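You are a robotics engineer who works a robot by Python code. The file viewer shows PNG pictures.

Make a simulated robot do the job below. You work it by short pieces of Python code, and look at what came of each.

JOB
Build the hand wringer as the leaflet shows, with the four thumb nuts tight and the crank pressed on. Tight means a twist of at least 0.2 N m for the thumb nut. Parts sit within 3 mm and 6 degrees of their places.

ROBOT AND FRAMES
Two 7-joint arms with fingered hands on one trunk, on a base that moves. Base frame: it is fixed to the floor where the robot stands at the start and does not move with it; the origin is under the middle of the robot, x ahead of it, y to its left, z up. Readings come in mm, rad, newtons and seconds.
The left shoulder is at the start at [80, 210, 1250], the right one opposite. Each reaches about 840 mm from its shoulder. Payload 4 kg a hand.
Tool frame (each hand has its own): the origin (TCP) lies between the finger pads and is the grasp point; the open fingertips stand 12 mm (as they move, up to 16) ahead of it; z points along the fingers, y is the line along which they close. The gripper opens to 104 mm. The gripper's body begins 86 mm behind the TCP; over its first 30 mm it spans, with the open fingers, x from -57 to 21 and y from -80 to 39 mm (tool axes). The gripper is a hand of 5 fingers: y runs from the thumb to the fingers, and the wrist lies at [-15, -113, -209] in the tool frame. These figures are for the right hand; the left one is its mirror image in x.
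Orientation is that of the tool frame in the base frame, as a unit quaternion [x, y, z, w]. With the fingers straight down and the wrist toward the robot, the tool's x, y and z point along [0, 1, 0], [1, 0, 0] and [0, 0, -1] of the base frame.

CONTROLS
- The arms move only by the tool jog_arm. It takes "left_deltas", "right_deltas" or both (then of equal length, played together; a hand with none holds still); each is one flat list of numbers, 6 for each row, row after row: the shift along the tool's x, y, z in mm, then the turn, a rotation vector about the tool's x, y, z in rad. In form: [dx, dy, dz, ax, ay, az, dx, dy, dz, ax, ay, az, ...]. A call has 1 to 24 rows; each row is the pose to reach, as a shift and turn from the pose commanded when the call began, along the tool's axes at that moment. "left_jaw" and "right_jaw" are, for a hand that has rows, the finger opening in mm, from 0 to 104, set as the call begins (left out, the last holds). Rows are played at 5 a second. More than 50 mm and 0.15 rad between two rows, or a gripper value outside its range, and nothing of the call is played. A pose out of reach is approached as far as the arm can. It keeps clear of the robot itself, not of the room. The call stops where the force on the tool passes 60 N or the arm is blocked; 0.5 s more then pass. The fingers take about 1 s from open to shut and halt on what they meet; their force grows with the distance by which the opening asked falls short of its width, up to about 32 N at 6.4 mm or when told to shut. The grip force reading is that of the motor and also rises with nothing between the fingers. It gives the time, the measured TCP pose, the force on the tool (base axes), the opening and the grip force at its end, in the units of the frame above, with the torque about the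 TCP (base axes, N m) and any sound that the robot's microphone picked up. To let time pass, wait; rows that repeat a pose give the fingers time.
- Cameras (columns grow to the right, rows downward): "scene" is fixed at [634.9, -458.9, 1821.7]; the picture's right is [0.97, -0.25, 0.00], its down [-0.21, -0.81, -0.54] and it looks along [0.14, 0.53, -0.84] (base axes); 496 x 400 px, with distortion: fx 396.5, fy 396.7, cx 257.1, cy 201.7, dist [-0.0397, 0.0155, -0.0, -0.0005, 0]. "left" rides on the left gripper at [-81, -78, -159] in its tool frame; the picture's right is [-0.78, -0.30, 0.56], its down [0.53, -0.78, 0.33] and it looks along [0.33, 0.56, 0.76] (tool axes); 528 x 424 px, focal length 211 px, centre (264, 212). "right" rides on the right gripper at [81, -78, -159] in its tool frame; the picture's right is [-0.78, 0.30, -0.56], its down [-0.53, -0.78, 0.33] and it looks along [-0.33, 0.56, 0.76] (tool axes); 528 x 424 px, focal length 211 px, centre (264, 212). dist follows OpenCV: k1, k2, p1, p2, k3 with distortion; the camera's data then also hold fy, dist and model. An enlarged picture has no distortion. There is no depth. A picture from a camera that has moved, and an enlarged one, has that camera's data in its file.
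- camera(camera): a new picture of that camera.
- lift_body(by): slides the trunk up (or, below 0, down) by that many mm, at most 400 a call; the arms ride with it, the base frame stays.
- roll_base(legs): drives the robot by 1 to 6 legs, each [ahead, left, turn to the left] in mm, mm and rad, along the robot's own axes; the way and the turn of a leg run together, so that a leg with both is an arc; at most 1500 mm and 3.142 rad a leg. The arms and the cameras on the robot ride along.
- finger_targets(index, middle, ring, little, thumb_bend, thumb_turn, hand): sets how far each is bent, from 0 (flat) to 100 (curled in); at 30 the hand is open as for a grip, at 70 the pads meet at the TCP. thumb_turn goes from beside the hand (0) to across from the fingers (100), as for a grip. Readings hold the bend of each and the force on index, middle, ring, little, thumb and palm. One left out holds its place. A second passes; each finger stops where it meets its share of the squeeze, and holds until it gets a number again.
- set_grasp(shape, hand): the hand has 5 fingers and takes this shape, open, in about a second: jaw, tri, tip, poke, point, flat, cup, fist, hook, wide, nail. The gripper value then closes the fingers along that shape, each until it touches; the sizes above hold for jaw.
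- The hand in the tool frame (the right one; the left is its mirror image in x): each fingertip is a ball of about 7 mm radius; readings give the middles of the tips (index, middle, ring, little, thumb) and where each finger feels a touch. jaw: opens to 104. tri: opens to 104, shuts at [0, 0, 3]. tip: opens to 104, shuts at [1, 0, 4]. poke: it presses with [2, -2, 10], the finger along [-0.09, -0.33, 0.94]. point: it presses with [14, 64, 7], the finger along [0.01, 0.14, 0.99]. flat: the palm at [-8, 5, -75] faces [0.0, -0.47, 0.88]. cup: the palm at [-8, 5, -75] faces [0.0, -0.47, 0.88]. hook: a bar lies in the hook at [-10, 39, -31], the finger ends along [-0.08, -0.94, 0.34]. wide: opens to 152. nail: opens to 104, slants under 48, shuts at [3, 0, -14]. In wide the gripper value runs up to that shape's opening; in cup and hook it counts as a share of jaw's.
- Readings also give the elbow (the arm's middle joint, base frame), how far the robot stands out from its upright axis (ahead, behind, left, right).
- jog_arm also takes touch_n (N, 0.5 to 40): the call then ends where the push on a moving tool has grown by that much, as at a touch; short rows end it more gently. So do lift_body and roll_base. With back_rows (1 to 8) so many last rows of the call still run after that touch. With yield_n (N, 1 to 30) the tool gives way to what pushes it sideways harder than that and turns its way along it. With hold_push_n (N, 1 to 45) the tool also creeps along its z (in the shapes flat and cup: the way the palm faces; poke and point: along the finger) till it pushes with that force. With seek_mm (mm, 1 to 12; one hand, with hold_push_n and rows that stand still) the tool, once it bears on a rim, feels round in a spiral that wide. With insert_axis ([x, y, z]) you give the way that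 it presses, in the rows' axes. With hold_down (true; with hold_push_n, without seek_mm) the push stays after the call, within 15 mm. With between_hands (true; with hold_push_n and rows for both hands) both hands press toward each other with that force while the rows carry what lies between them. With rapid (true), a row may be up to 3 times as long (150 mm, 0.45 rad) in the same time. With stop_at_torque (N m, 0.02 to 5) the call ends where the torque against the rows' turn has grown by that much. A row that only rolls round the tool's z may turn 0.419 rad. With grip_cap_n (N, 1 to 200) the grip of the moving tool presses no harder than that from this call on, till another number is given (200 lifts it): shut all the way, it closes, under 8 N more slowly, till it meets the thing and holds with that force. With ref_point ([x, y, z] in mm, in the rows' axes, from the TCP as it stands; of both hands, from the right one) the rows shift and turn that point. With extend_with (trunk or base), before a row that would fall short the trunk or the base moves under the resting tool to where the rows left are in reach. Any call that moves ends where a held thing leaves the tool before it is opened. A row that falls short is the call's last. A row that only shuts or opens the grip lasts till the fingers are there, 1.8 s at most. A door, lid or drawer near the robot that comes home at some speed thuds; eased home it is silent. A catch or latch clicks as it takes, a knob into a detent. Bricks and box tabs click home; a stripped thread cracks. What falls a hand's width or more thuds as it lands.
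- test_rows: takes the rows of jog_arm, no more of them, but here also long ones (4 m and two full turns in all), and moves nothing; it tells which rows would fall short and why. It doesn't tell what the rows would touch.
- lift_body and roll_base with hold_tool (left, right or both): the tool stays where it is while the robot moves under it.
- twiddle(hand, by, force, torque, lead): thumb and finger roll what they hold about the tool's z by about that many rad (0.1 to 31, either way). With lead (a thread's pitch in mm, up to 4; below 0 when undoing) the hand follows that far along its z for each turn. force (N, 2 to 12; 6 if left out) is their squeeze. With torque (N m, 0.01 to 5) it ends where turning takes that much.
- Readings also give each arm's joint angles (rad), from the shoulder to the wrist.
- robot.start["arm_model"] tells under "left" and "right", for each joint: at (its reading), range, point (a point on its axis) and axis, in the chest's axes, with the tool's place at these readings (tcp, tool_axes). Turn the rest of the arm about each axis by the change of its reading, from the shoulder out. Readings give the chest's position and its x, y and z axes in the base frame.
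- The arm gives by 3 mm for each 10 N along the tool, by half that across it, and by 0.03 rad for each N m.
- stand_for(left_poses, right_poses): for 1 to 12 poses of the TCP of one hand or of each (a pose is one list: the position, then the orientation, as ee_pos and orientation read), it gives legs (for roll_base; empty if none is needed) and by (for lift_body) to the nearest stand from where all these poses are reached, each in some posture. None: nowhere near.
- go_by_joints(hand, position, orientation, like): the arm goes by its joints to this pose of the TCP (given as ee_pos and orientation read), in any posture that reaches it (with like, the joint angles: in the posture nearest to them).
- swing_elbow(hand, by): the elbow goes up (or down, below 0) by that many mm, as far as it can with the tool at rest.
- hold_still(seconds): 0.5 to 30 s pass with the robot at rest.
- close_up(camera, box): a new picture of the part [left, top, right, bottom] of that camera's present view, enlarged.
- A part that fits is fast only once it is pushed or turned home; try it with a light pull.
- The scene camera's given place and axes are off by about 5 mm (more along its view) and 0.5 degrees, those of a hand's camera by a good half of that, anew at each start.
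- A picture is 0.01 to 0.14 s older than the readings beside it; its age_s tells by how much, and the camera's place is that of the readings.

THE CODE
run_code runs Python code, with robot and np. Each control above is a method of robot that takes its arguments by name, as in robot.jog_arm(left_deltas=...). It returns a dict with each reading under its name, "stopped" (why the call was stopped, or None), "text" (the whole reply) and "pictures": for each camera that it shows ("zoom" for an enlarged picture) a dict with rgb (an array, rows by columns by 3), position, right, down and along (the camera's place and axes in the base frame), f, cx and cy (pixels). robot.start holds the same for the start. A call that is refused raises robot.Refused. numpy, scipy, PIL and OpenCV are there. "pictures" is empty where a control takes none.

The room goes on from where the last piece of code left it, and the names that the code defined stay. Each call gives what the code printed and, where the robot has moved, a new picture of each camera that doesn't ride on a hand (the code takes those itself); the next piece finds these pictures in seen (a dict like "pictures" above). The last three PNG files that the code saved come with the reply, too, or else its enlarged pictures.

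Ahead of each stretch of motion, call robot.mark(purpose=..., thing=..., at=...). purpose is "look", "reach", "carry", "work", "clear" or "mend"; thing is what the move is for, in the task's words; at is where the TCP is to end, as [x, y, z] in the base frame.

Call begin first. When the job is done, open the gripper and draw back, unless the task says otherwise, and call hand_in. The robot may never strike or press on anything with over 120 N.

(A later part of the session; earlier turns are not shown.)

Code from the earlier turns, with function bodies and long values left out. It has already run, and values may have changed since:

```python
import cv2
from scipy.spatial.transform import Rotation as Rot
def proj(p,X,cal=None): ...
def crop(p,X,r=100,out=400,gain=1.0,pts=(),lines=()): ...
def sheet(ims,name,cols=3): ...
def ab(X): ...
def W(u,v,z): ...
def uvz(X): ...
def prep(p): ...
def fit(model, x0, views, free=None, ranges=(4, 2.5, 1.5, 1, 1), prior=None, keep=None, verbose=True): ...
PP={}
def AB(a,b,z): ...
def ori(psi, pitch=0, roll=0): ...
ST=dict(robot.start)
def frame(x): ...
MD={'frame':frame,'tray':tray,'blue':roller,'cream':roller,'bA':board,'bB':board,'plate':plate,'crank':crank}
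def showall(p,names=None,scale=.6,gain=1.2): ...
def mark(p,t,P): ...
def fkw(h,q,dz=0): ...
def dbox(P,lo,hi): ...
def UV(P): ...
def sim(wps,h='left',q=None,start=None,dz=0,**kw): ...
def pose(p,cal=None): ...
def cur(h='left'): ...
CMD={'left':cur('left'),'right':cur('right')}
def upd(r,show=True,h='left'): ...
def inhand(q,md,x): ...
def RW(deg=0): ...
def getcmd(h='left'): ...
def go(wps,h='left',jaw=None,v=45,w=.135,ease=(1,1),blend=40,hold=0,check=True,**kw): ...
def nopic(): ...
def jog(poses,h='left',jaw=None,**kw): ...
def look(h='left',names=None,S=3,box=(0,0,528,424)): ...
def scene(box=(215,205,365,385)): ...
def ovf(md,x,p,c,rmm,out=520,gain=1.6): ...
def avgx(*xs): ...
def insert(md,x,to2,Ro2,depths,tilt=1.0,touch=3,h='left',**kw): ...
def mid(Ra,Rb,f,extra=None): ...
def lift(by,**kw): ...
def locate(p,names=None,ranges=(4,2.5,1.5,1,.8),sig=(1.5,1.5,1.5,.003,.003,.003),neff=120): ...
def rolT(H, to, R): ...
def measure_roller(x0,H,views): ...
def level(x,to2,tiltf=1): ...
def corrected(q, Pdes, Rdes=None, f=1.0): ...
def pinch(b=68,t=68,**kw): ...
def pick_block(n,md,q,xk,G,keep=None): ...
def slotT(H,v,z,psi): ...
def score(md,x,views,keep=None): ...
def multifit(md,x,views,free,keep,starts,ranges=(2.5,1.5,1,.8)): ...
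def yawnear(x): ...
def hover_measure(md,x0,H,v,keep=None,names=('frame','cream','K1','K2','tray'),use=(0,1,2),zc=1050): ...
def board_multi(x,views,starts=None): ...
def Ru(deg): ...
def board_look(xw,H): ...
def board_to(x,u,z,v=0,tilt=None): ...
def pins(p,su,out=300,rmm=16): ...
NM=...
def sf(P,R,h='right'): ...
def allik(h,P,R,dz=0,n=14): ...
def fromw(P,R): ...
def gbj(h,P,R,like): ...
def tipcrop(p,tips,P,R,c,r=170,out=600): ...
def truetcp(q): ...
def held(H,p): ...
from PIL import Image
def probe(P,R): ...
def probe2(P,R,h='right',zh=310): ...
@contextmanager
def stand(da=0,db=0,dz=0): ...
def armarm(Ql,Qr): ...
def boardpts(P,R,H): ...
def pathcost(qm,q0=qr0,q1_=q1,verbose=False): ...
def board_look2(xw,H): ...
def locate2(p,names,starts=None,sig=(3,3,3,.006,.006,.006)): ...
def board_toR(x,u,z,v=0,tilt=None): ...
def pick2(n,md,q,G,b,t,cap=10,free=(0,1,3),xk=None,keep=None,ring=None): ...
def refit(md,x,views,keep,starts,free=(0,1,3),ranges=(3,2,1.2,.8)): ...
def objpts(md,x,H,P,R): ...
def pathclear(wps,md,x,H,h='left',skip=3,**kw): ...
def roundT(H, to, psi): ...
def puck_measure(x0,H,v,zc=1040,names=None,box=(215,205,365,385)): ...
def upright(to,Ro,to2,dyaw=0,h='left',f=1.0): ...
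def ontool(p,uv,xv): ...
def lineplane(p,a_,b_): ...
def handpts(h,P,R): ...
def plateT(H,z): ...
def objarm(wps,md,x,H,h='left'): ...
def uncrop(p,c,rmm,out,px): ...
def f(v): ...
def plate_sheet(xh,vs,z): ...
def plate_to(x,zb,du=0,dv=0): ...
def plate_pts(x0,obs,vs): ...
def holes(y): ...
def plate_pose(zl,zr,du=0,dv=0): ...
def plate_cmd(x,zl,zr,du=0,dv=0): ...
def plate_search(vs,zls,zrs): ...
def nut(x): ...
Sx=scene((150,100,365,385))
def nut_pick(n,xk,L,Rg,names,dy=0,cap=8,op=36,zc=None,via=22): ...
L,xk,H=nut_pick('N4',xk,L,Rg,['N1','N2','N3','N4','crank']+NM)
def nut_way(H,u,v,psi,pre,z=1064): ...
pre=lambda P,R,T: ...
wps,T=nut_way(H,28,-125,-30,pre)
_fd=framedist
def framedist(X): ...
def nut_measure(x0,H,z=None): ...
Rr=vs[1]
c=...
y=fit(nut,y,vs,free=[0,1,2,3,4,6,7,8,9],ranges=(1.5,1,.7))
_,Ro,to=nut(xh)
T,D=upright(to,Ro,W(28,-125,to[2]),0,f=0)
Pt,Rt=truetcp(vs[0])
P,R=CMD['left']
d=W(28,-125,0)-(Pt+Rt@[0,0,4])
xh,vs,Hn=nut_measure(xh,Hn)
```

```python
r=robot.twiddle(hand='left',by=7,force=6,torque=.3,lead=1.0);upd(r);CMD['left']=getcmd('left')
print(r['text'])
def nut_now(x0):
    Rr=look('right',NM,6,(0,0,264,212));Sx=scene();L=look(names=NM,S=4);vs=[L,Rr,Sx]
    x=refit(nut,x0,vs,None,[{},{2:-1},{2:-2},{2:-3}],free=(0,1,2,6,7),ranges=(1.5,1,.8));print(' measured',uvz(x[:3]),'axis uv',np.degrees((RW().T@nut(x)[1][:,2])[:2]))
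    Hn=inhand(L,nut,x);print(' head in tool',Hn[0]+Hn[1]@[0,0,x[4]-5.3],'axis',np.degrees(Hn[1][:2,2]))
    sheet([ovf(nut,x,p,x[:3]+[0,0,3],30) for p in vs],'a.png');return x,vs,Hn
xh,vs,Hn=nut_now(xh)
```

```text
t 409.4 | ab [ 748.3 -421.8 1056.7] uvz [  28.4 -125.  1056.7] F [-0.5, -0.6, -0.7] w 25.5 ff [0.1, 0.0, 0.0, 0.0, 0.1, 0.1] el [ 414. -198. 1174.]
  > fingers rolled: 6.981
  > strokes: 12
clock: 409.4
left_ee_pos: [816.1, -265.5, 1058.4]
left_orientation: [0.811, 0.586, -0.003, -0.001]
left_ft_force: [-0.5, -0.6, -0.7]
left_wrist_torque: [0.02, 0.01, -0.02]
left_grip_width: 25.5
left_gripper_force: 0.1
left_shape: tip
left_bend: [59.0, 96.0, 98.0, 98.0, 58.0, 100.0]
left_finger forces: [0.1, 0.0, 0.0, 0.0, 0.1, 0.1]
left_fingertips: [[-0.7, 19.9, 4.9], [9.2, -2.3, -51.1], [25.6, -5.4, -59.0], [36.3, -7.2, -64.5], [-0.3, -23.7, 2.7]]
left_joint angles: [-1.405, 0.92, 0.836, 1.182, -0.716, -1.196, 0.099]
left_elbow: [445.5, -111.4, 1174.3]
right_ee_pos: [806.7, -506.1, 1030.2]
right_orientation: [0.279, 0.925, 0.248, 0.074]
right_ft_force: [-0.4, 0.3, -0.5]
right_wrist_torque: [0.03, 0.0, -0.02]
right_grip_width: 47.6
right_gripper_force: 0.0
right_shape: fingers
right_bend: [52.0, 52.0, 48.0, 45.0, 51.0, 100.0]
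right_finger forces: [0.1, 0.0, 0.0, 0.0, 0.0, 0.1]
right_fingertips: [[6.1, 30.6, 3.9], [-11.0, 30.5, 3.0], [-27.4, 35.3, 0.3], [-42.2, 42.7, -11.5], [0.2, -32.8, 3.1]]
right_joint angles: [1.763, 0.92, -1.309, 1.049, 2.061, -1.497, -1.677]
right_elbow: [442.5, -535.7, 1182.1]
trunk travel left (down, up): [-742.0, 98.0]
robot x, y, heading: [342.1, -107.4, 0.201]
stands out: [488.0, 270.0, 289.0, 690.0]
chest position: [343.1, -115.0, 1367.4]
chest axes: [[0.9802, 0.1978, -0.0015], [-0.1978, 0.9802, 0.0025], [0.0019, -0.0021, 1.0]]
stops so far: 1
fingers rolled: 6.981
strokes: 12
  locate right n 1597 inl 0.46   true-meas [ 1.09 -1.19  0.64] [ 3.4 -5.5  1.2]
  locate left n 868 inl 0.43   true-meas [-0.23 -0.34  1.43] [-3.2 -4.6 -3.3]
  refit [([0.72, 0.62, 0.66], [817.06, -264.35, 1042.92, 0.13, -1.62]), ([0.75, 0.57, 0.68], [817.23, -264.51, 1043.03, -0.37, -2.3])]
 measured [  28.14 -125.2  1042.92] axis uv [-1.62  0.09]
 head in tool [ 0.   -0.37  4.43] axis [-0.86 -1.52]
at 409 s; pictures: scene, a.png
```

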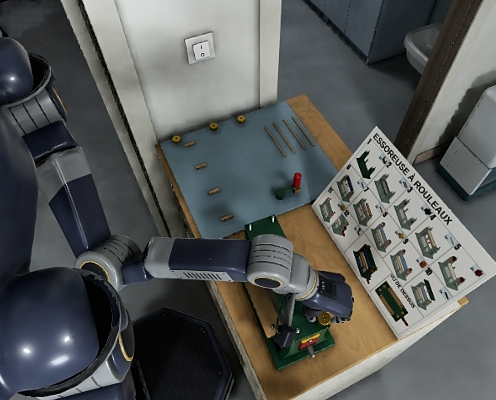

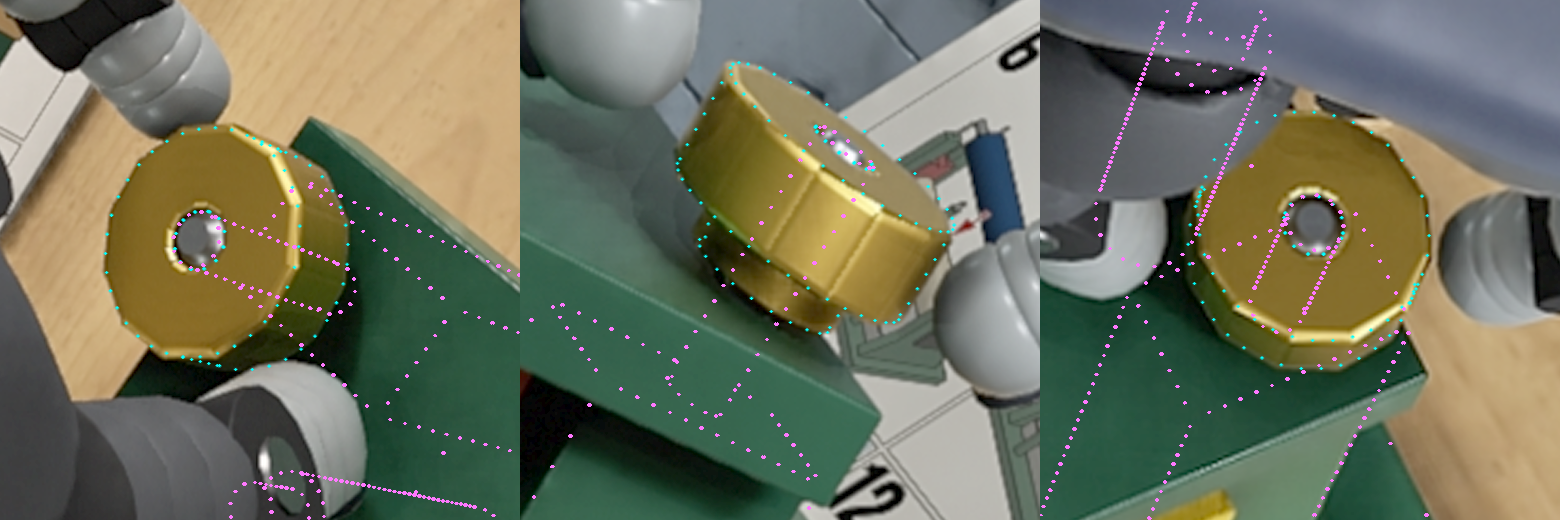

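```python
r=robot.twiddle(hand='left',by=16,force=8,torque=.3,lead=1.0);upd(r);CMD['left']=getcmd('left')
print(r['stopped'],ST['left_wrist_torque'])
xh,vs,Hn=nut_now(xh)
```

```text
t 470.7 | ab [ 748.4 -421.6 1056.9] uvz [  28.6 -124.8 1056.9] F [0.1, 0.9, 0.5] w 28.2 ff [0.0, 0.0, 0.0, 0.0, 0.1, 0.0] el [ 417. -198. 1175.]
  > fingers rolled: 15.97
  > strokes: 30
None [-0.01, 0.02, -0.01]
  locate right n 1603 inl 0.44   true-meas [ 0.91 -1.36  0.83] [ 3.2 -5.8  1. ]
  locate left n 869 inl 0.42   true-meas [-0.24 -0.36  1.25] [-3.4 -4.5 -3.4]
  refit [([0.68, 0.67, 0.63], [817.06, -264.33, 1041.59, 0.01, -1.93]), ([0.67, 0.67, 0.62], [817.06, -264.33, 1041.59, 0.01, -1.92])]
 measured [  28.15 -125.19 1041.59] axis uv [-1.91  0.26]
 head in tool [-0.17 -0.46  5.8 ] axis [-0.85 -1.85]
at 471 s; pictures: scene, a.png
```

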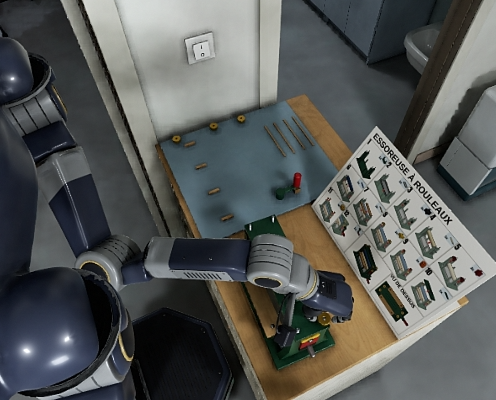

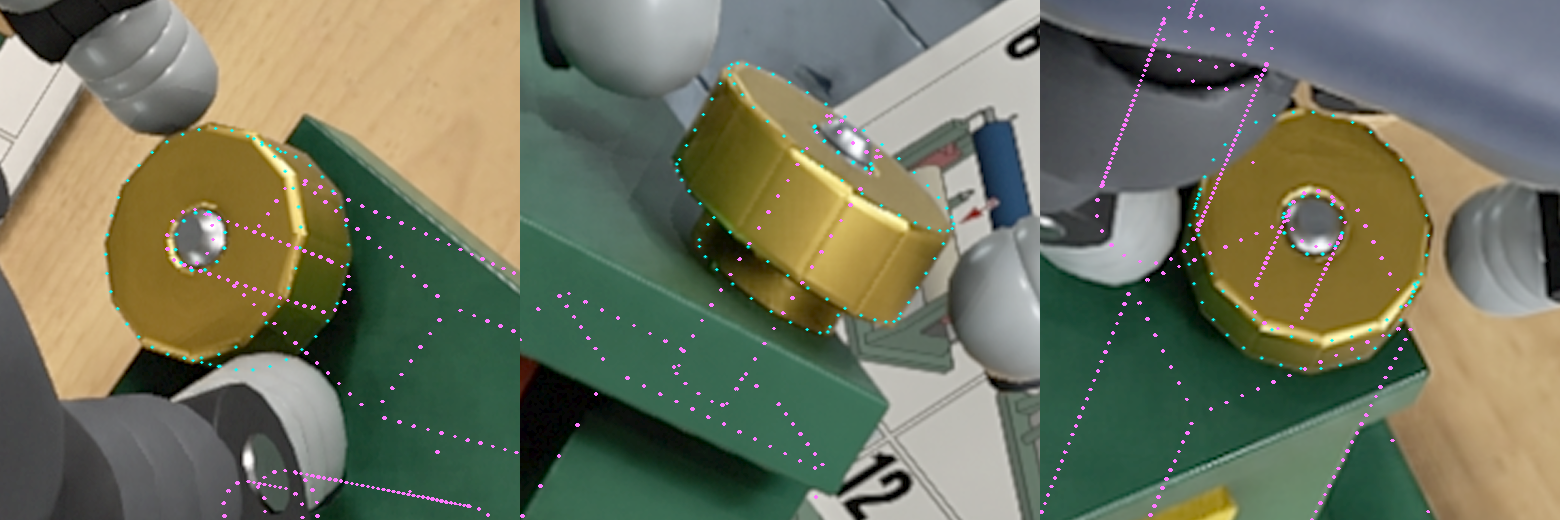

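```python
def nut_angle(x,vs):
    # angle (mod 30 deg) of the twelve corners, from the top outline
    _,Ro,to=nut(x);th=np.radians(np.arange(0,360,1.5));best=[]
    for p in vs:
        g=prep(p);rr=np.arange(11.2,13.4,.08)
        X=(np.stack([rr[None]*np.cos(th)[:,None],rr[None]*np.sin(th)[:,None],np.full((len(th),len(rr)),x[4]-.4)],-1)@Ro.T+to)
        uv=proj(p,X.reshape(-1,3)).reshape(len(th),len(rr),2).astype(np.float32);pr=cv2.remap(g,uv[...,0],uv[...,1],cv2.INTER_LINEAR)
        gr=np.linalg.norm(np.diff(pr,axis=1),axis=2);w=gr.max(1);r_=(gr**3*rr[:-1]).sum(1)/(gr**3).sum(1)
        from scipy.ndimage import uniform_filter1d
        r_=r_-uniform_filter1d(r_,20,mode='wrap');c=(np.clip(w/4,0,1)*np.clip(r_,-.4,.4)*np.exp(12j*th)).sum();best.append((round(float(np.degrees(np.angle(c))/12%30),1),round(float(abs(c)),1)))
    return best
print(nut_angle(xh,[vs[0],vs[2]]))
Pt,Rt=truetcp(vs[0]);P,R=CMD['left']
d=W(28.1,-125.2,0)-(Pt+Rt@[0,0,4]);d[2]=-1.3
jog([(P+d,R)]);P,R=CMD['left']
r=jog([(P,R)],jaw=0,grip_cap_n=30);print(ST['left_touch'],ST['left_wrist_torque'])
ps=[(P,R@Rot.from_rotvec([0,0,a_]).as_matrix()) for a_ in np.arange(1,21)*.045]
r=jog(ps,stop_at_torque=.3);print(ST['left_wrist_torque'],ST['left_touch'],'turned',Rot.from_matrix(R.T@cur()[1]).as_rotvec())
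xh,vs,Hn=nut_now(xh);print(nut_angle(xh,[vs[0],vs[2]]))
```

```text
[(14.4, 15.2), (18.1, 13.4)]
t 471.2 | ab [ 747.7 -422.1 1056.3] uvz [  27.9 -125.4 1056.3] F [-0.1, 0.8, -0.3] w 28.7 ff [0.1, 0.0, 0.0, 0.0, 0.0, 0.1] el [ 415. -194. 1172.]
t 472.3 | ab [ 748.  -423.2 1056.4] uvz [  28.3 -126.4 1056.4] F [-0.2, -0.1, 0.2] w 19.4 ff [27.4, 0.0, 0.1, 0.1, 27.7, 0.0] el [ 411. -195. 1172.]
[[0.0, 13.3, 2.6], None, None, None, [0.4, -12.9, 1.9]] [-0.05, 0.0, -0.03]
t 477.6 | ab [ 737.9 -429.2 1056.1] uvz [  18.5 -133.  1056.1] F [-12.9, -11.7, 0.3] w 8.4 ff [9.7, 0.1, 0.0, 0.1, 10.2, 0.0] el [ 478. -190. 1185.]
[0.0, 0.04, 0.03] [[1.8, 2.5, 1.8], None, None, None, [-1.9, -1.9, 2.1]] turned [ 0.   -0.01  0.92]
  locate right n 1605 inl 0.47   true-meas [-0.01 -0.32 -0.08] [ 2.9 -4.7  1.6]
  locate left n 534 inl 0.41   true-meas [ 0.67 -0.27  0.71] [11.4 -1.   0.4]
  refit [([0.31, 0.41, 0.12], [817.32, -264.32, 1041.56, 0.81, -2.14]), ([0.31, 0.4, 0.12], [817.45, -264.2, 1041.26, 1.28, -1.91])]
 measured [  28.41 -125.21 1041.56] axis uv [-2.23 -0.51]
 head in tool [10.27 -6.2   4.42] axis [-2.85 -0.41]
[(7.3, 4.7), (14.8, 6.4)]
at 478 s; pictures: scene, a.png
```

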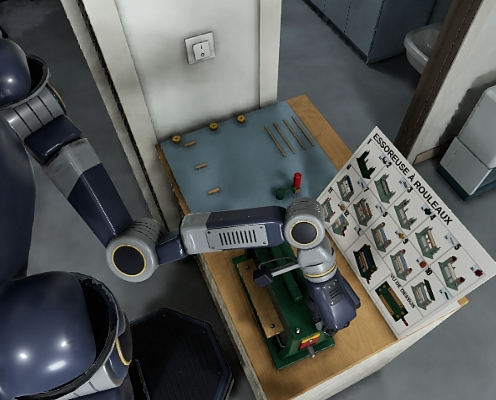

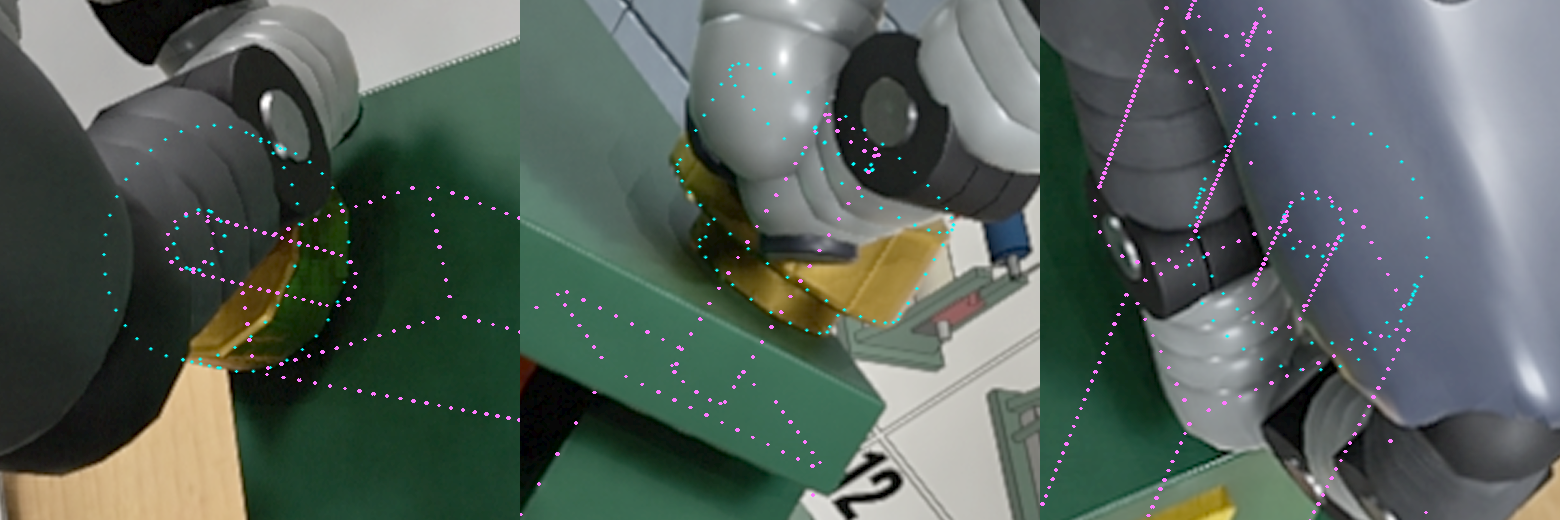

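```python
print(r['text'].split('stops so far')[-1],r['stopped'])
c=getcmd('left');print('cmd',uvz(c[0]),'mine',uvz(CMD['left'][0]),Rot.from_matrix(R.T@c[1]).as_rotvec(),ST['left_joint angles'],ST['left_fingertips'])
CMD['left']=c
mark('mend','thumb nut',c[0])
r=jog([c],jaw=38)
xh,vs,Hn=nut_now(xh);print(nut_angle(xh,[vs[0],vs[2]]))
yf=fit(frame,PP['frame'],[vs[2]],free=[0,1,3],ranges=(2,1.2,.8));print(yf[:4]-PP['frame'][:4])
```

```text
: 1 None
cmd [  27.76 -125.06 1055.64] mine [  27.59 -125.33 1055.71] [0.  0.  0.9] [-1.15, 0.969, 0.798, 1.051, -0.106, -1.421, -0.949] [[-2.1, 5.9, 2.3], [7.7, -3.9, -56.9], [24.7, -4.7, -64.5], [36.9, -5.2, -70.1], [-7.1, 2.0, -2.5]]
t 480.6 | ab [ 737.5 -430.7 1057.6] uvz [  18.2 -134.6 1057.6] F [-1.1, 0.3, -0.5] w 38.1 ff [0.0, 0.0, 0.1, 0.1, 0.1, 0.1] el [ 476. -191. 1187.]
  locate right n 1582 inl 0.46   true-meas [ 0.09 -0.36 -0.32] [ 3.3 -5.4  0.9]
  locate left n 519 inl 0.36   true-meas [ 1.44 -0.07  0.15] [ 6.4  2.9 -1.4]
  refit [([0.57, 0.7, 0.33], [816.6, -264.48, 1041.45, -0.01, -0.54]), ([0.57, 0.7, 0.33], [816.59, -264.48, 1041.44, 0.0, -0.46])]
 measured [  27.66 -125.27 1041.45] axis uv [-0.53  0.08]
 head in tool [ 9.72 -7.94  5.34] axis [-1.73 -0.41]
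[(14.2, 10.5), (10.5, 7.1)]
fit [771.66, -144.01, 864.5, 8.1, 40.83, 13.63, 15.37, 164.58, 51.1, 149.75, 74.05, 6.82, 81.82] med 0.29
[-0.34  0.18  0.    0.21]
at 481 s; pictures: scene, a.png
```

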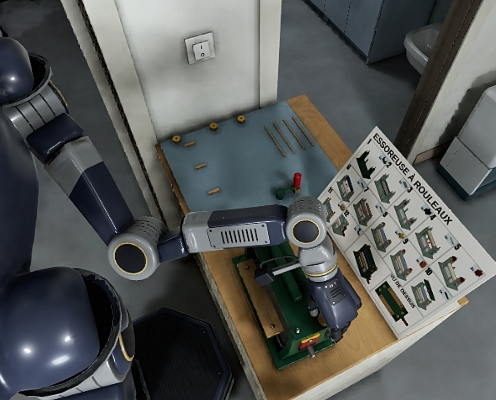

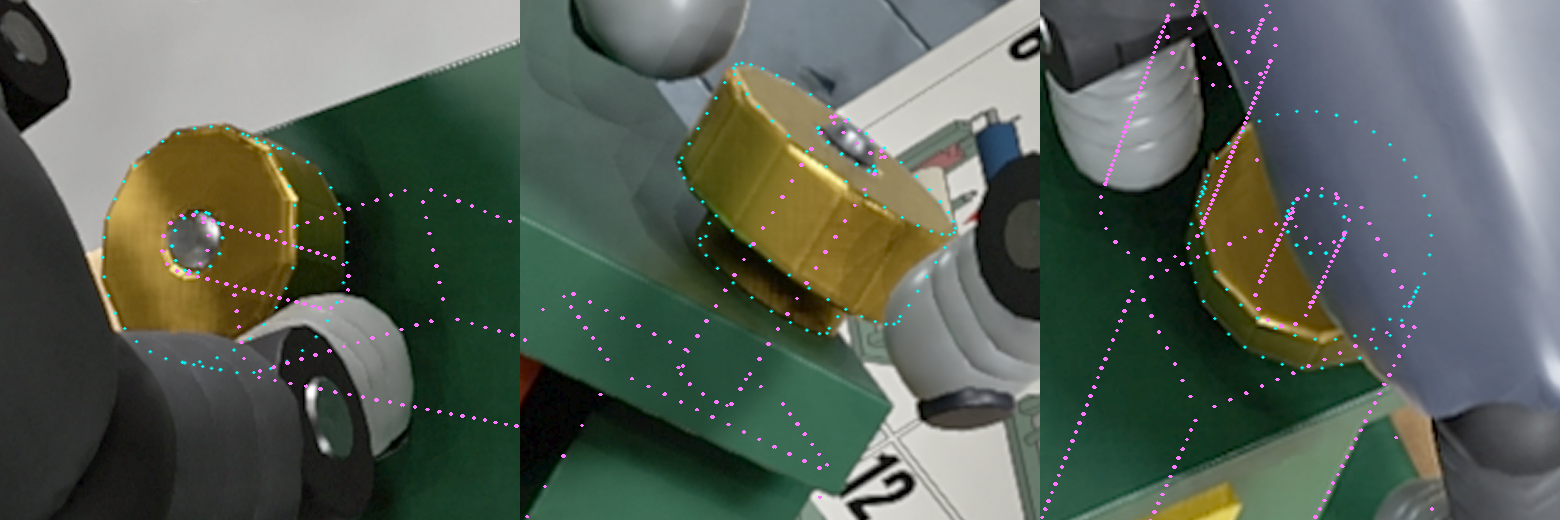

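```python
c=getcmd('left');print('cmd',uvz(c[0]),'meas',uvz(cur()[0]),'fk',uvz(fkw('left',ST['left_joint angles'])[0]))
print(robot.test_rows(left_deltas=[0,0,0,0,0,0])['text'])
print(ST['left_ee_pos'],ST['left_fingertips'])
y0=fit(frame,PP['frame'],[Sx],free=[0,1,3],ranges=(2,1.2,.8));print('before',y0[:4]-PP['frame'][:4],'after',yf[:4]-PP['frame'][:4])
nopic()
```

```text
cmd [  28.08 -125.11 1056.13] meas [  18.22 -134.61 1057.55] fk [  18.95 -134.53 1055.32]
every row is in reach
left fingertips at the last pose, as now bent (base frame): [[824.0, -290.0, 1054.0], [822.0, -259.0, 1106.0], [836.0, -251.0, 1113.0], [846.0, -246.0, 1120.0], [806.0, -239.0, 1055.0]]
[807.3, -276.4, 1059.3] [[-0.5, 26.1, 4.5], [8.6, -4.4, -47.8], [24.7, -7.4, -55.5], [35.7, -8.0, -61.6], [-0.2, -27.7, 3.1]]
fit [771.86, -144.0, 864.5, 7.97, 40.83, 13.63, 15.37, 164.58, 51.1, 149.75, 74.05, 6.82, 81.82] med 0.32
before [-0.13  0.2   0.    0.07] after [-0.34  0.18  0.    0.21]
at 481 s; pictures: scene, x.png
```

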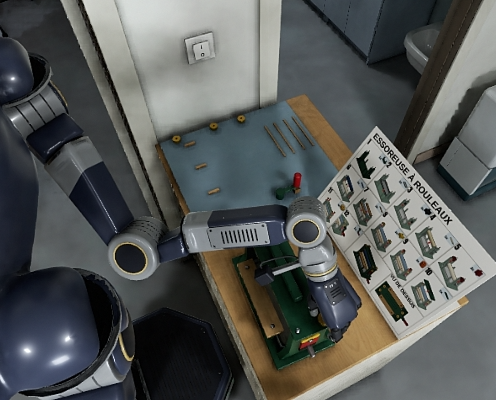

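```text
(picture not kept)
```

```python
CMD['left']=c;P,R=c
Rn=ori(0,1.5);Pn=W(27.8,-125.2,1088)
mark('mend','thumb nut',W(27.8,-125.2,1056))
r=go([(P+[0,0,22],R,8),(Pn,Rn)],v=12)
r=upd(robot.set_grasp(shape='tri',hand='left'));CMD['left']=getcmd('left');print(ST['left_fingertips'],ST['left_joint angles'],ST["left joints allow a turn about the tool's z of"],cur()[0]-CMD['left'][0])
Sx=scene();Rr=look('right',NM,6,(0,0,264,212));L=look(names=NM,S=4)
yf=fit(frame,PP['frame'],[Sx],free=[0,1,3],ranges=(2,1.2,.8));print(yf[:4]-PP['frame'][:4])
y=refit(nut,xh,[L,Rr,Sx],None,[{}],free=(0,1,2),ranges=(1.5,1,.8));print(uvz(y[:3]))
Image.fromarray(crop(Rr,y[:3]+[0,0,4],130,1000,1.6)).save('a.png')
```

```text
left clear: {} mg 0.43(j1,row 12) end 0.44 el [ 417. -217. 1196.]
t 483.8 | ab [ 746.6 -422.8 1088.1] uvz [  26.9 -126.2 1088.1] F [-0.8, 0.5, -0.5] w 37.9 ff [0.1, 0.0, 0.0, 0.1, 0.1, 0.1] el [ 416. -214. 1197.]
   meas-cmd [-0.78 -1.09  0.07] mrad [-1.2  0.5  1. ]
t 484.7 | ab [ 746.3 -422.9 1088.2] uvz [  26.6 -126.2 1088.2] F [0.9, -0.2, 0.0] w 102.7 ff [0.0, 0.1, 0.0, 0.1, 0.0, 0.0] el [ 416. -214. 1197.]
[[-7.7, 58.4, 3.7], [10.0, 55.1, 4.5], [24.7, -7.4, -55.5], [35.7, -8.0, -61.6], [-0.2, -58.5, 1.3]] [-1.422, 1.021, 0.737, 1.035, -1.101, -1.358, 0.764] [2.443, -0.873] [-0.42 -0.96  0.11]
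  locate right n 1611 inl 0.45   true-meas [-0.17 -0.65  0.02] [ 3.2 -6.2  0.5]
  locate left n 1166 inl 0.38   true-meas [ 0.96  0.86 -0.41] [-0.1 -0.  -4.5]
fit [772.08, -143.96, 864.5, 7.99, 40.83, 13.63, 15.37, 164.58, 51.1, 149.75, 74.05, 6.82, 81.82] med 0.31
[0.09 0.24 0.   0.09]
  refit [([0.66, 0.68, 0.37], [816.55, -264.69, 1041.65])]
[  27.59 -125.48 1041.65]
at 485 s; pictures: scene, a.png
```

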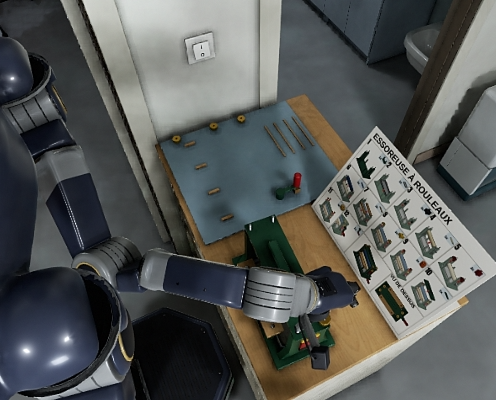

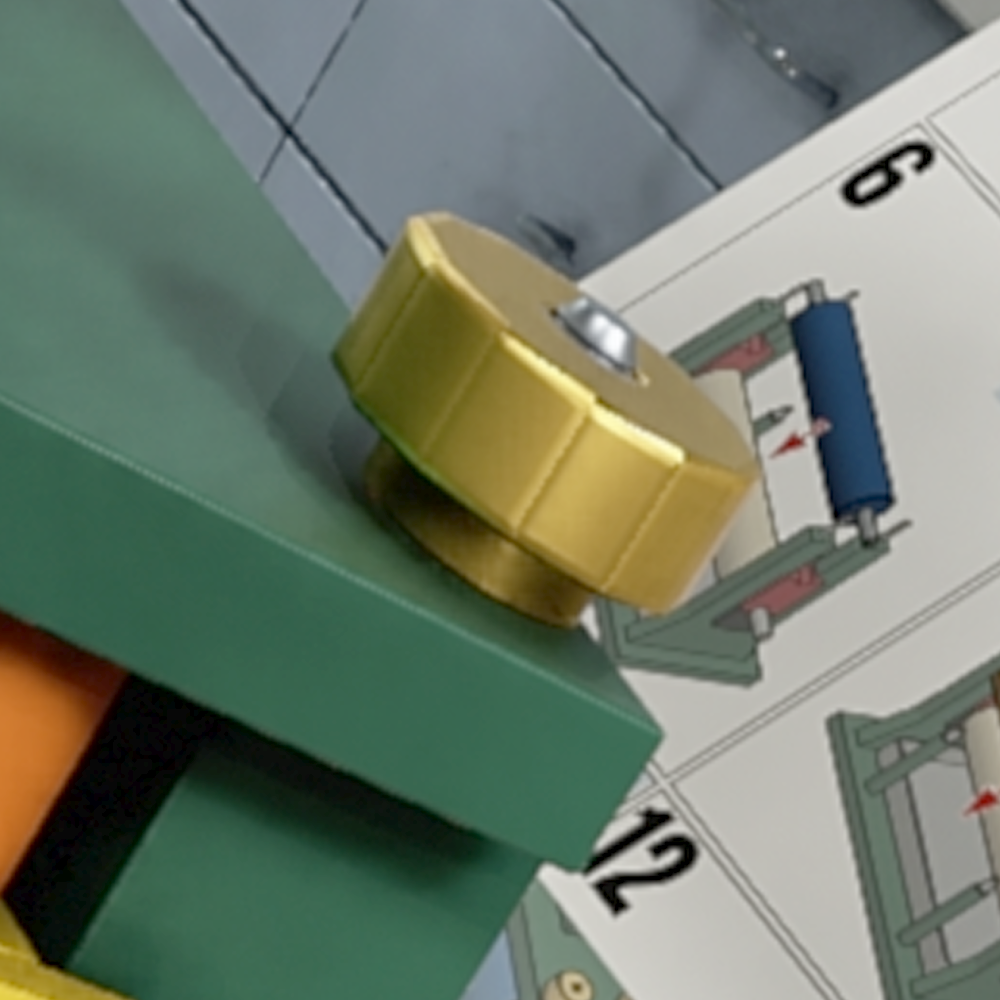

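```python
xh=y
Pg=corrected(L,np.r_[y[:2],1056.2]-Rn@[1,0,0],f=.6)
mark('work','thumb nut',Pg)
r=go([(Pg+[0,0,14],Rn,6),(Pg,Rn)],v=8,check=False,jaw=36,touch_n=3)
P,R=CMD['left']
r=jog([(P,R)],jaw=0,grip_cap_n=25);print(ST['left_fingertips'],ST['left_touch'],ST['left_wrist_torque'],cur()[0]-P)
def wturn(total,step=.05,tq=.3,c=(0,0,0)):
    P,R=CMD['left'];c=np.array(c,float);n=int(round(total/step));ps=[]
    for a_ in np.arange(1,n+1)*step:
        D=Rot.from_rotvec([0,0,-a_]).as_matrix();ps.append((P+R@c-D@R@c,D@R))
    R0_=cur()[1];r=jog(ps,stop_at_torque=tq)
    print('  torque',ST['left_wrist_torque'],'turned',np.round(Rot.from_matrix(R0_.T@cur()[1]).as_rotvec(),3),'off',cur()[0]-CMD['left'][0],ST['left_touch']);return r
print(nut_angle(xh,[L,Sx]))
r=wturn(.3)
xh2,vs,Hn=nut_now(xh);print(nut_angle(xh2,[vs[0],vs[2]]))
```

```text
t 486.5 | ab [ 746.7 -423.2 1057.6] uvz [  26.9 -126.5 1057.6] F [-0.5, 0.3, -0.3] w 34.9 ff [0.0, 0.0, 0.0, 0.0, 0.1, 0.1] el [ 416. -204. 1189.]
   meas-cmd [-0.39 -0.22  1.18] mrad [-1.2  0.5  1. ]
t 488.7 | ab [ 746.5 -423.6 1055.9] uvz [  26.8 -126.9 1055.9] F [-0.4, -3.1, -0.3] w 16.0 ff [8.0, 9.2, 0.0, 0.0, 16.5, 0.0] el [ 414. -203. 1185.]
[[-9.1, 14.3, 4.5], [8.5, 14.6, 4.7], [25.0, -5.6, -64.8], [36.1, -6.4, -70.4], [-1.3, -18.1, 2.9]] [[-5.7, 10.7, 4.4], [7.0, 10.8, 3.5], None, None, [0.3, -13.2, 3.5]] [0.01, -0.04, -0.02] [-0.49 -0.62 -0.52]
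[(11.5, 18.4), (12.9, 9.1)]
t 490.8 | ab [ 746.8 -422.8 1056. ] uvz [  27.1 -126.2 1056. ] F [0.8, 0.6, -0.5] w 14.7 ff [14.0, 15.4, 0.0, 0.1, 23.1, 0.0] el [ 405. -194. 1171.]
  torque [0.04, 0.02, 0.11] turned [ 0.   -0.01  0.29] off [-0.29  0.18 -0.42] [[-5.8, 11.1, 3.5], [7.0, 11.3, 5.6], None, None, [-2.2, -11.8, 3.2]]
  locate right n 1584 inl 0.47   true-meas [ 0.1  -0.4  -0.43] [ 3.7 -5.1  0.9]
  locate left n 1082 inl 0.38   true-meas [0.25 1.03 1.06] [-0.1 -5.1 -4.6]
  refit [([0.59, 0.52, 0.46], [817.05, -264.64, 1041.29, -0.32, -1.0]), ([0.58, 0.52, 0.46], [817.05, -264.63, 1041.28, -0.34, -0.97])]
 measured [  28.09 -125.5  1041.29] axis uv [-0.95  0.45]
 head in tool [-0.12  0.33  5.01] axis [0.07 0.72]
[(14.6, 7.5), (10.3, 8.5)]
at 491 s; pictures: scene, a.png
```

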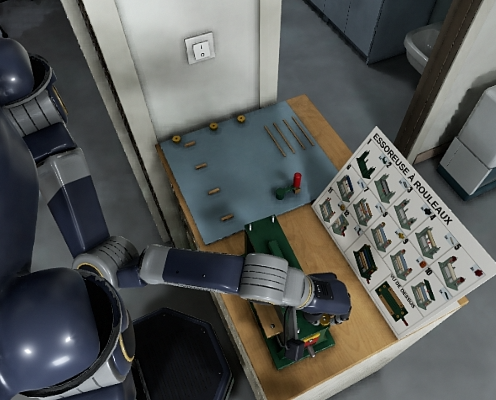

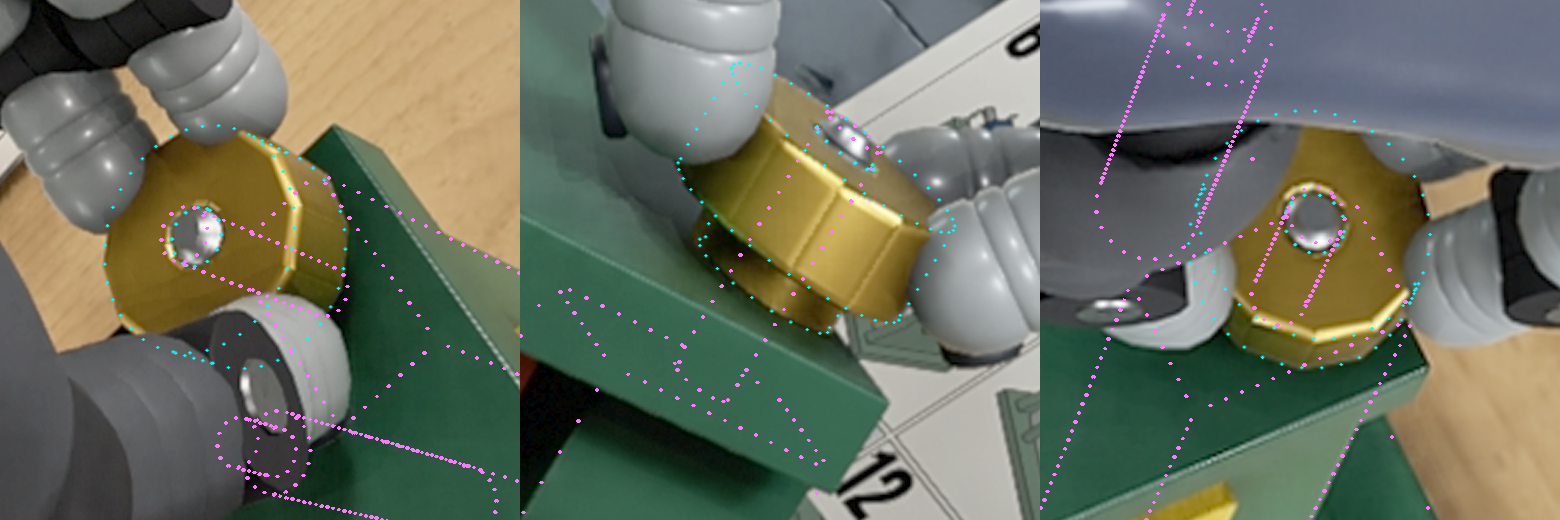

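```python
def unroll(x,p,span=75,H_=120):
    to=x[:3];C=pose(p)[0]-to;a0=np.degrees(np.arctan2(C[1],C[0]));a0=10*round(a0/10);th=np.radians(a0+np.arange(-span,span+.01,.125));zz=np.linspace(x[4]+1,x[4]-x[8]-1,H_)
    X=np.stack([12.3*np.cos(th)[None]+0*zz[:,None],12.3*np.sin(th)[None]+0*zz[:,None],zz[:,None]+0*th[None]],-1)+to
    uv=proj(p,X.reshape(-1,3)).reshape(len(zz),len(th),2).astype(np.float32);im=cv2.remap(p['rgb'],uv[...,0],uv[...,1],cv2.INTER_CUBIC);im=np.ascontiguousarray((255*(im/255.)**(1/1.4)).astype(np.uint8))
    for k in range(-70,71,10): cv2.line(im,(int((k+span)*8),0),(int((k+span)*8),10),(255,0,255),1);cv2.putText(im,str(a0+k),(int((k+span)*8)+2,20),0,.4,(255,0,255))
    return im
sheet([unroll(xh,Rr),unroll(xh,vs[1]),unroll(xh,L),unroll(xh,vs[0])],'a.png',1);print(ST['left_fingertips'],ST['left_finger forces'])
```

```text
[[-8.0, 15.6, 3.6], [9.2, 14.3, 3.6], [25.0, -5.6, -64.8], [37.2, -5.8, -71.0], [-2.3, -16.3, 3.4]] [14.0, 15.4, 0.0, 0.1, 23.1, 0.0]
at 491 s; pictures: a.png
```

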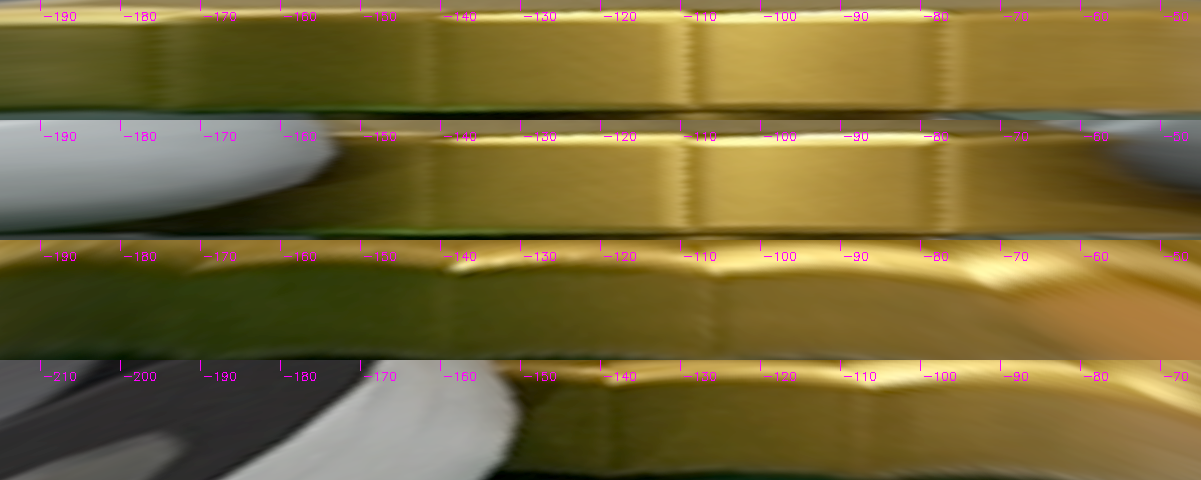

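```python
def wturn(total,step=.05,tq=.3,c=(0,0,0),**kw):
    P,R=CMD['left'];c=np.array(c,float);n=int(round(total/step));ps=[]
    for a_ in np.arange(1,n+1)*step:
        D=Rot.from_rotvec([0,0,-a_]).as_matrix();ps.append((P+R@c-D@R@c,D@R))
    R0_=cur()[1];r=jog(ps,stop_at_torque=tq,**kw)
    print('  torque',ST['left_wrist_torque'],'turned',np.round(Rot.from_matrix(R0_.T@cur()[1]).as_rotvec(),3),'off',cur()[0]-CMD['left'][0],ST['left_touch'],ST['left_fingertips']);return r
r=wturn(.5,.1,.17,jaw=0,grip_cap_n=200)
Rr2=look('right',NM,6,(0,0,264,212))
sheet([unroll(xh,Rr),unroll(xh,Rr2)],'a.png',1)
```

```text
t 492.7 | ab [ 744.8 -423.8 1056.6] uvz [  25.1 -127.3 1056.6] F [-2.7, 1.6, 0.6] w 14.9 ff [30.2, 19.8, 0.1, 0.0, 31.7, 0.0] el [ 428. -183. 1163.]
  torque [-0.04, 0.06, -0.19] turned [ 0.   -0.01  0.51] off [-2.09 -1.22  0.18] [[-1.2, 11.4, 3.7], [12.3, 8.0, 4.1], None, None, [2.1, -12.8, 1.8]] [[-3.0, 16.0, 4.1], [14.9, 10.9, 2.3], [25.0, -5.6, -64.8], [37.2, -5.8, -71.0], [2.1, -16.9, 1.8]]
  locate right n 1604 inl 0.47   true-meas [ 0.01 -0.41 -0.42] [ 3.4 -5.3  0.5]
at 493 s; pictures: scene, a.png
```

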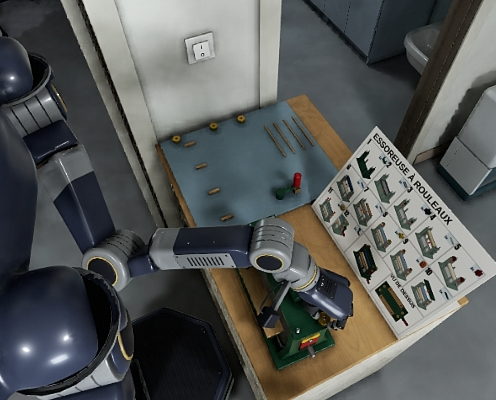

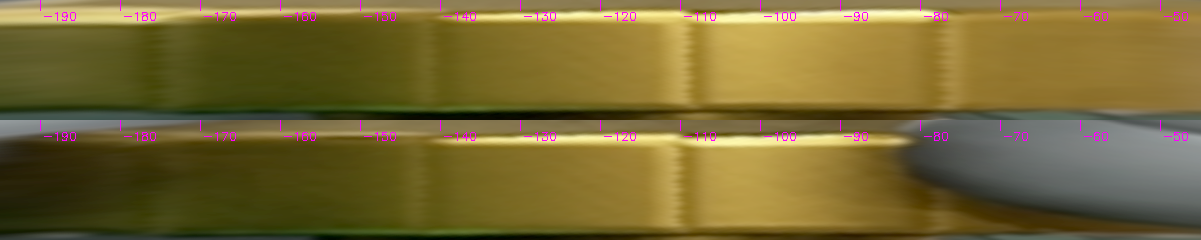

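```python
r=wturn(.2,.04,.5)
Rr3=look('right',NM,6,(0,0,264,212))
sheet([unroll(xh,Rr2),unroll(xh,Rr3)],'a.png',1)
```

```text
t 494.0 | ab [ 750.5 -419.6 1057.1] uvz [  30.5 -122.7 1057.1] F [2.9, 6.5, -0.4] w 13.1 ff [21.2, 11.0, 0.0, 0.0, 32.7, 0.0] el [ 438. -183. 1165.]
  torque [0.0, -0.05, 0.31] turned [-0.01 -0.    0.18] off [2.61 4.08 0.69] [[-6.5, 12.8, 3.3], [6.4, 7.0, 5.0], None, None, [-2.3, -13.2, 3.0]] [[-5.5, 16.7, 4.7], [10.5, 9.2, 2.9], [25.0, -5.6, -64.8], [37.2, -5.8, -71.0], [-2.3, -16.6, 1.0]]
  locate right n 1592 inl 0.47   true-meas [ 2.29 -0.77 -0.05] [ 3.2 -3.1  1.1]
at 494 s; pictures: scene, a.png
```

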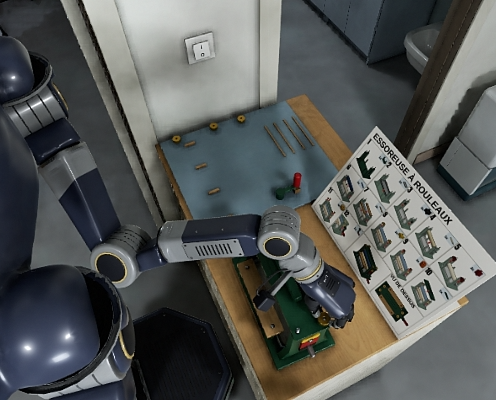

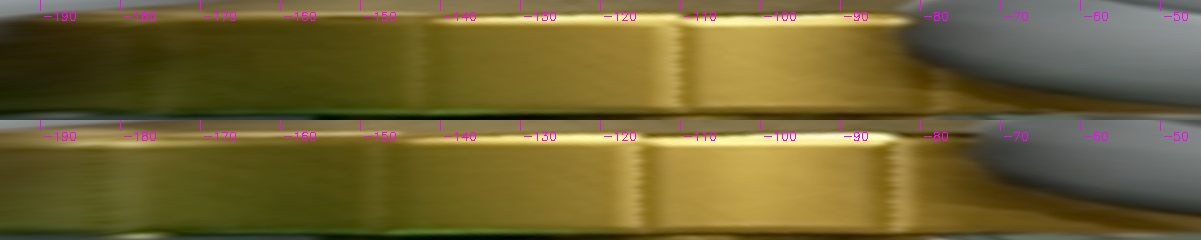

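```python
P,R=CMD['left']
mark('clear','thumb nut',P+[0,0,40])
r=jog([(P,R),(P,R),(P+[0,0,5],R),(P+[0,0,18],R),(P+[0,0,40],R)],jaw=40)
Sx=scene();Rr4=look('right',NM,6,(0,0,264,212));L=look(names=NM,S=4)
yf=fit(frame,PP['frame'],[Sx],free=[0,1,3],ranges=(3,2,1.2,.8));print(yf[:4]-PP['frame'][:4])
y=refit(nut,xh,[L,Rr4,Sx],None,[{}],free=(0,1,2),ranges=(1.5,1,.8));print(uvz(y[:3]))
sheet([unroll(xh,Rr),unroll(xh,Rr2),unroll(xh,Rr3),unroll(xh,Rr4)],'a.png',1)
Image.fromarray(showall(Sx,NM,1.0)).save('b.png')
```

```text
t 498.1 | ab [ 747.9 -421.9 1097.2] uvz [  28.  -125.1 1097.2] F [-0.6, 0.5, -0.4] w 40.0 ff [0.0, 0.0, 0.0, 0.0, 0.0, 0.1] el [ 444. -193. 1174.]
  locate right n 1593 inl 0.45   true-meas [ 1.57 -1.46  0.8 ] [ 2.9 -5.6  0.7]
  locate left n 699 inl 0.40   true-meas [0.2  0.35 0.76] [ 2.5 -4.7 -0.6]
fit [771.69, -144.13, 864.5, 8.03, 40.83, 13.63, 15.37, 164.58, 51.1, 149.75, 74.05, 6.82, 81.82] med 0.31
[-0.31  0.07  0.    0.14]
  refit [([0.64, 0.66, 0.65], [816.88, -264.08, 1041.39])]
[  28.   -124.91 1041.39]
at 498 s; pictures: scene, a.png, b.png
```

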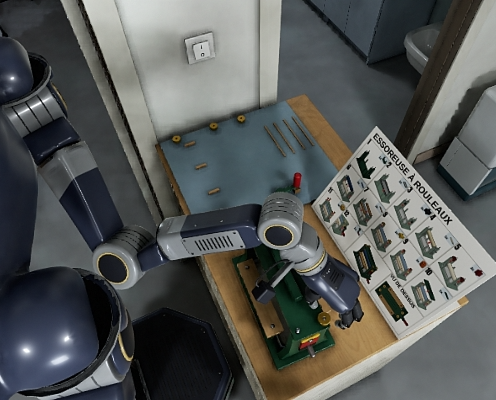

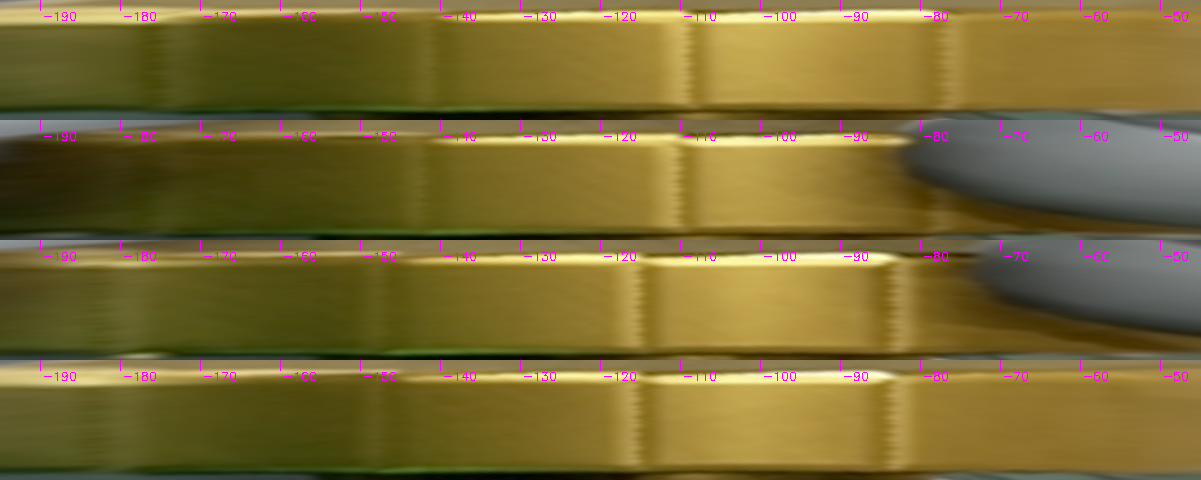

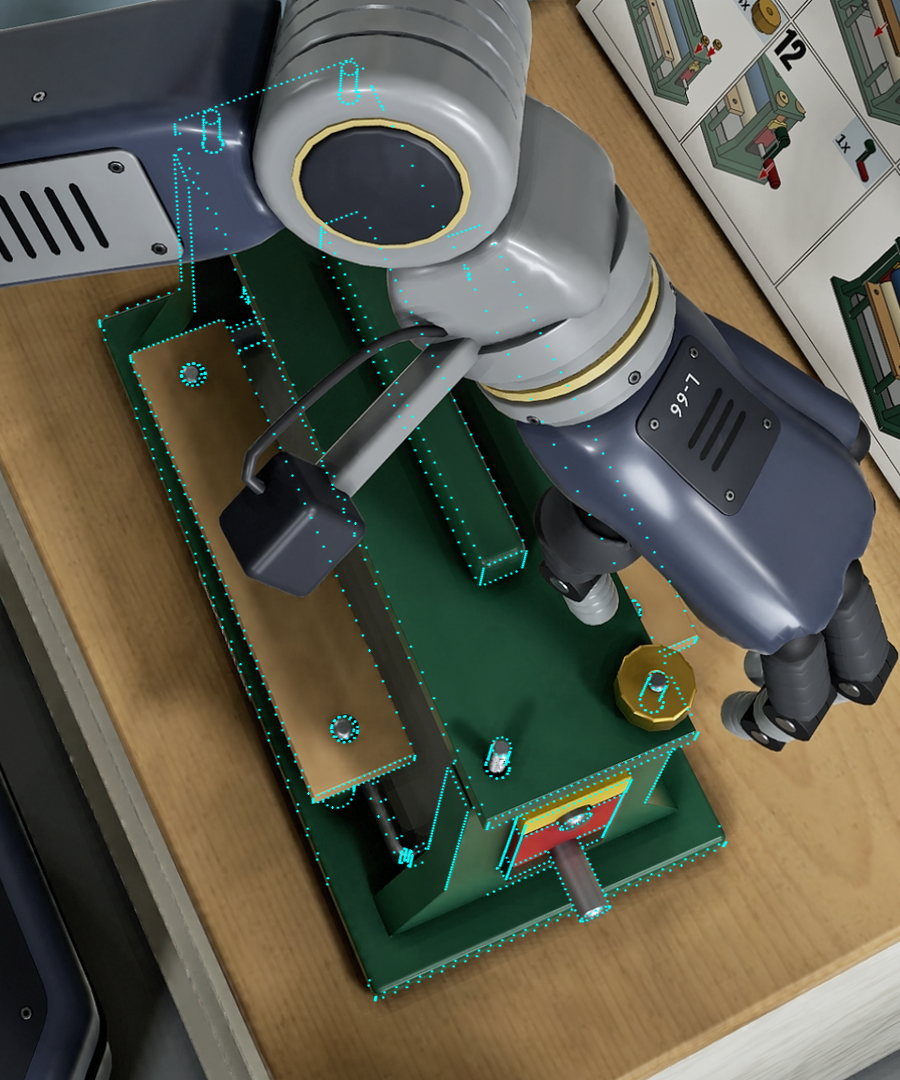

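```python
PP['N4']=y;MD['N4']=nut;NM.append('N4');xN=y.copy()
print(ab(ori(0,0,15)@[0,0,-100]),ab(ori(0,0,-15)@[0,0,-100]))
HB=np.array([[58,10,-86],[58,-30,-116],[58,30,-90],[52,18,-50],[44,-7,-62],[35,22,-42],[0,48,-33],[-24,39,-86],[-24,-60,-100],[0,-58,-55]])
P,R=CMD['left']
for n in ('N3','N2','N1'):
    x=PP[n]
    for psi,pit,ro in ((0,1,-15),(0,1,15),(15,3,-18),(30,5,-18)):
        Rg=ori(psi,pit,ro)
        if ab(Rg@[0,0,-100])[1]>0: continue
        G=(np.r_[x[:2],879.8]-Rg@[0,0,3.7],Rg);Hv=(G[0]+AB(0,-20,60),Rg)
        wps=[(W(40,100,1120),mid(R,Rg,.5),70),(Hv[0]+AB(0,-90,90),Rg,60),Hv,G]
        print(n,psi,pit,ro,'wall gap',round(358-ab(HB@Rg.T+G[0])[:,1].max(),1),end=' ');Q=sim(wps);print('     ',np.round(Q[-1],2))
nopic()
```

```text
[ -0.   -25.88  96.59] [ 0.   25.88 96.59]
N3 0 1 15 wall gap 15.9   left clear: {'fore/wall': (27, 20), 'wrist/wall': (22, 20)} mg 0.41(j6,row 6) end 0.84 el [ 593.   34. 1137.]
      [ 0.1   0.74  1.06  0.87 -0.16 -0.78 -1.19]
N2 0 1 15 wall gap 7.7   left clear: {'fore/wall': (33, 20), 'wrist/wall': (13, 20)} mg 0.39(j6,row 6) end 1.04 el [ 541.    9. 1102.]
      [-0.03  0.53  1.2   1.23  0.06 -0.97 -1.33]
N1 0 1 15 wall gap 8.0   left clear: {'fore/wall': (33, 20), 'wrist/wall': (14, 20)} mg 0.29(j4,row 12) end 0.53 el [ 276.  166. 1124.]
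      [-0.94 -0.62  1.29  1.55  0.69 -0.69 -0.54]
at 498 s; pictures: x.png
```

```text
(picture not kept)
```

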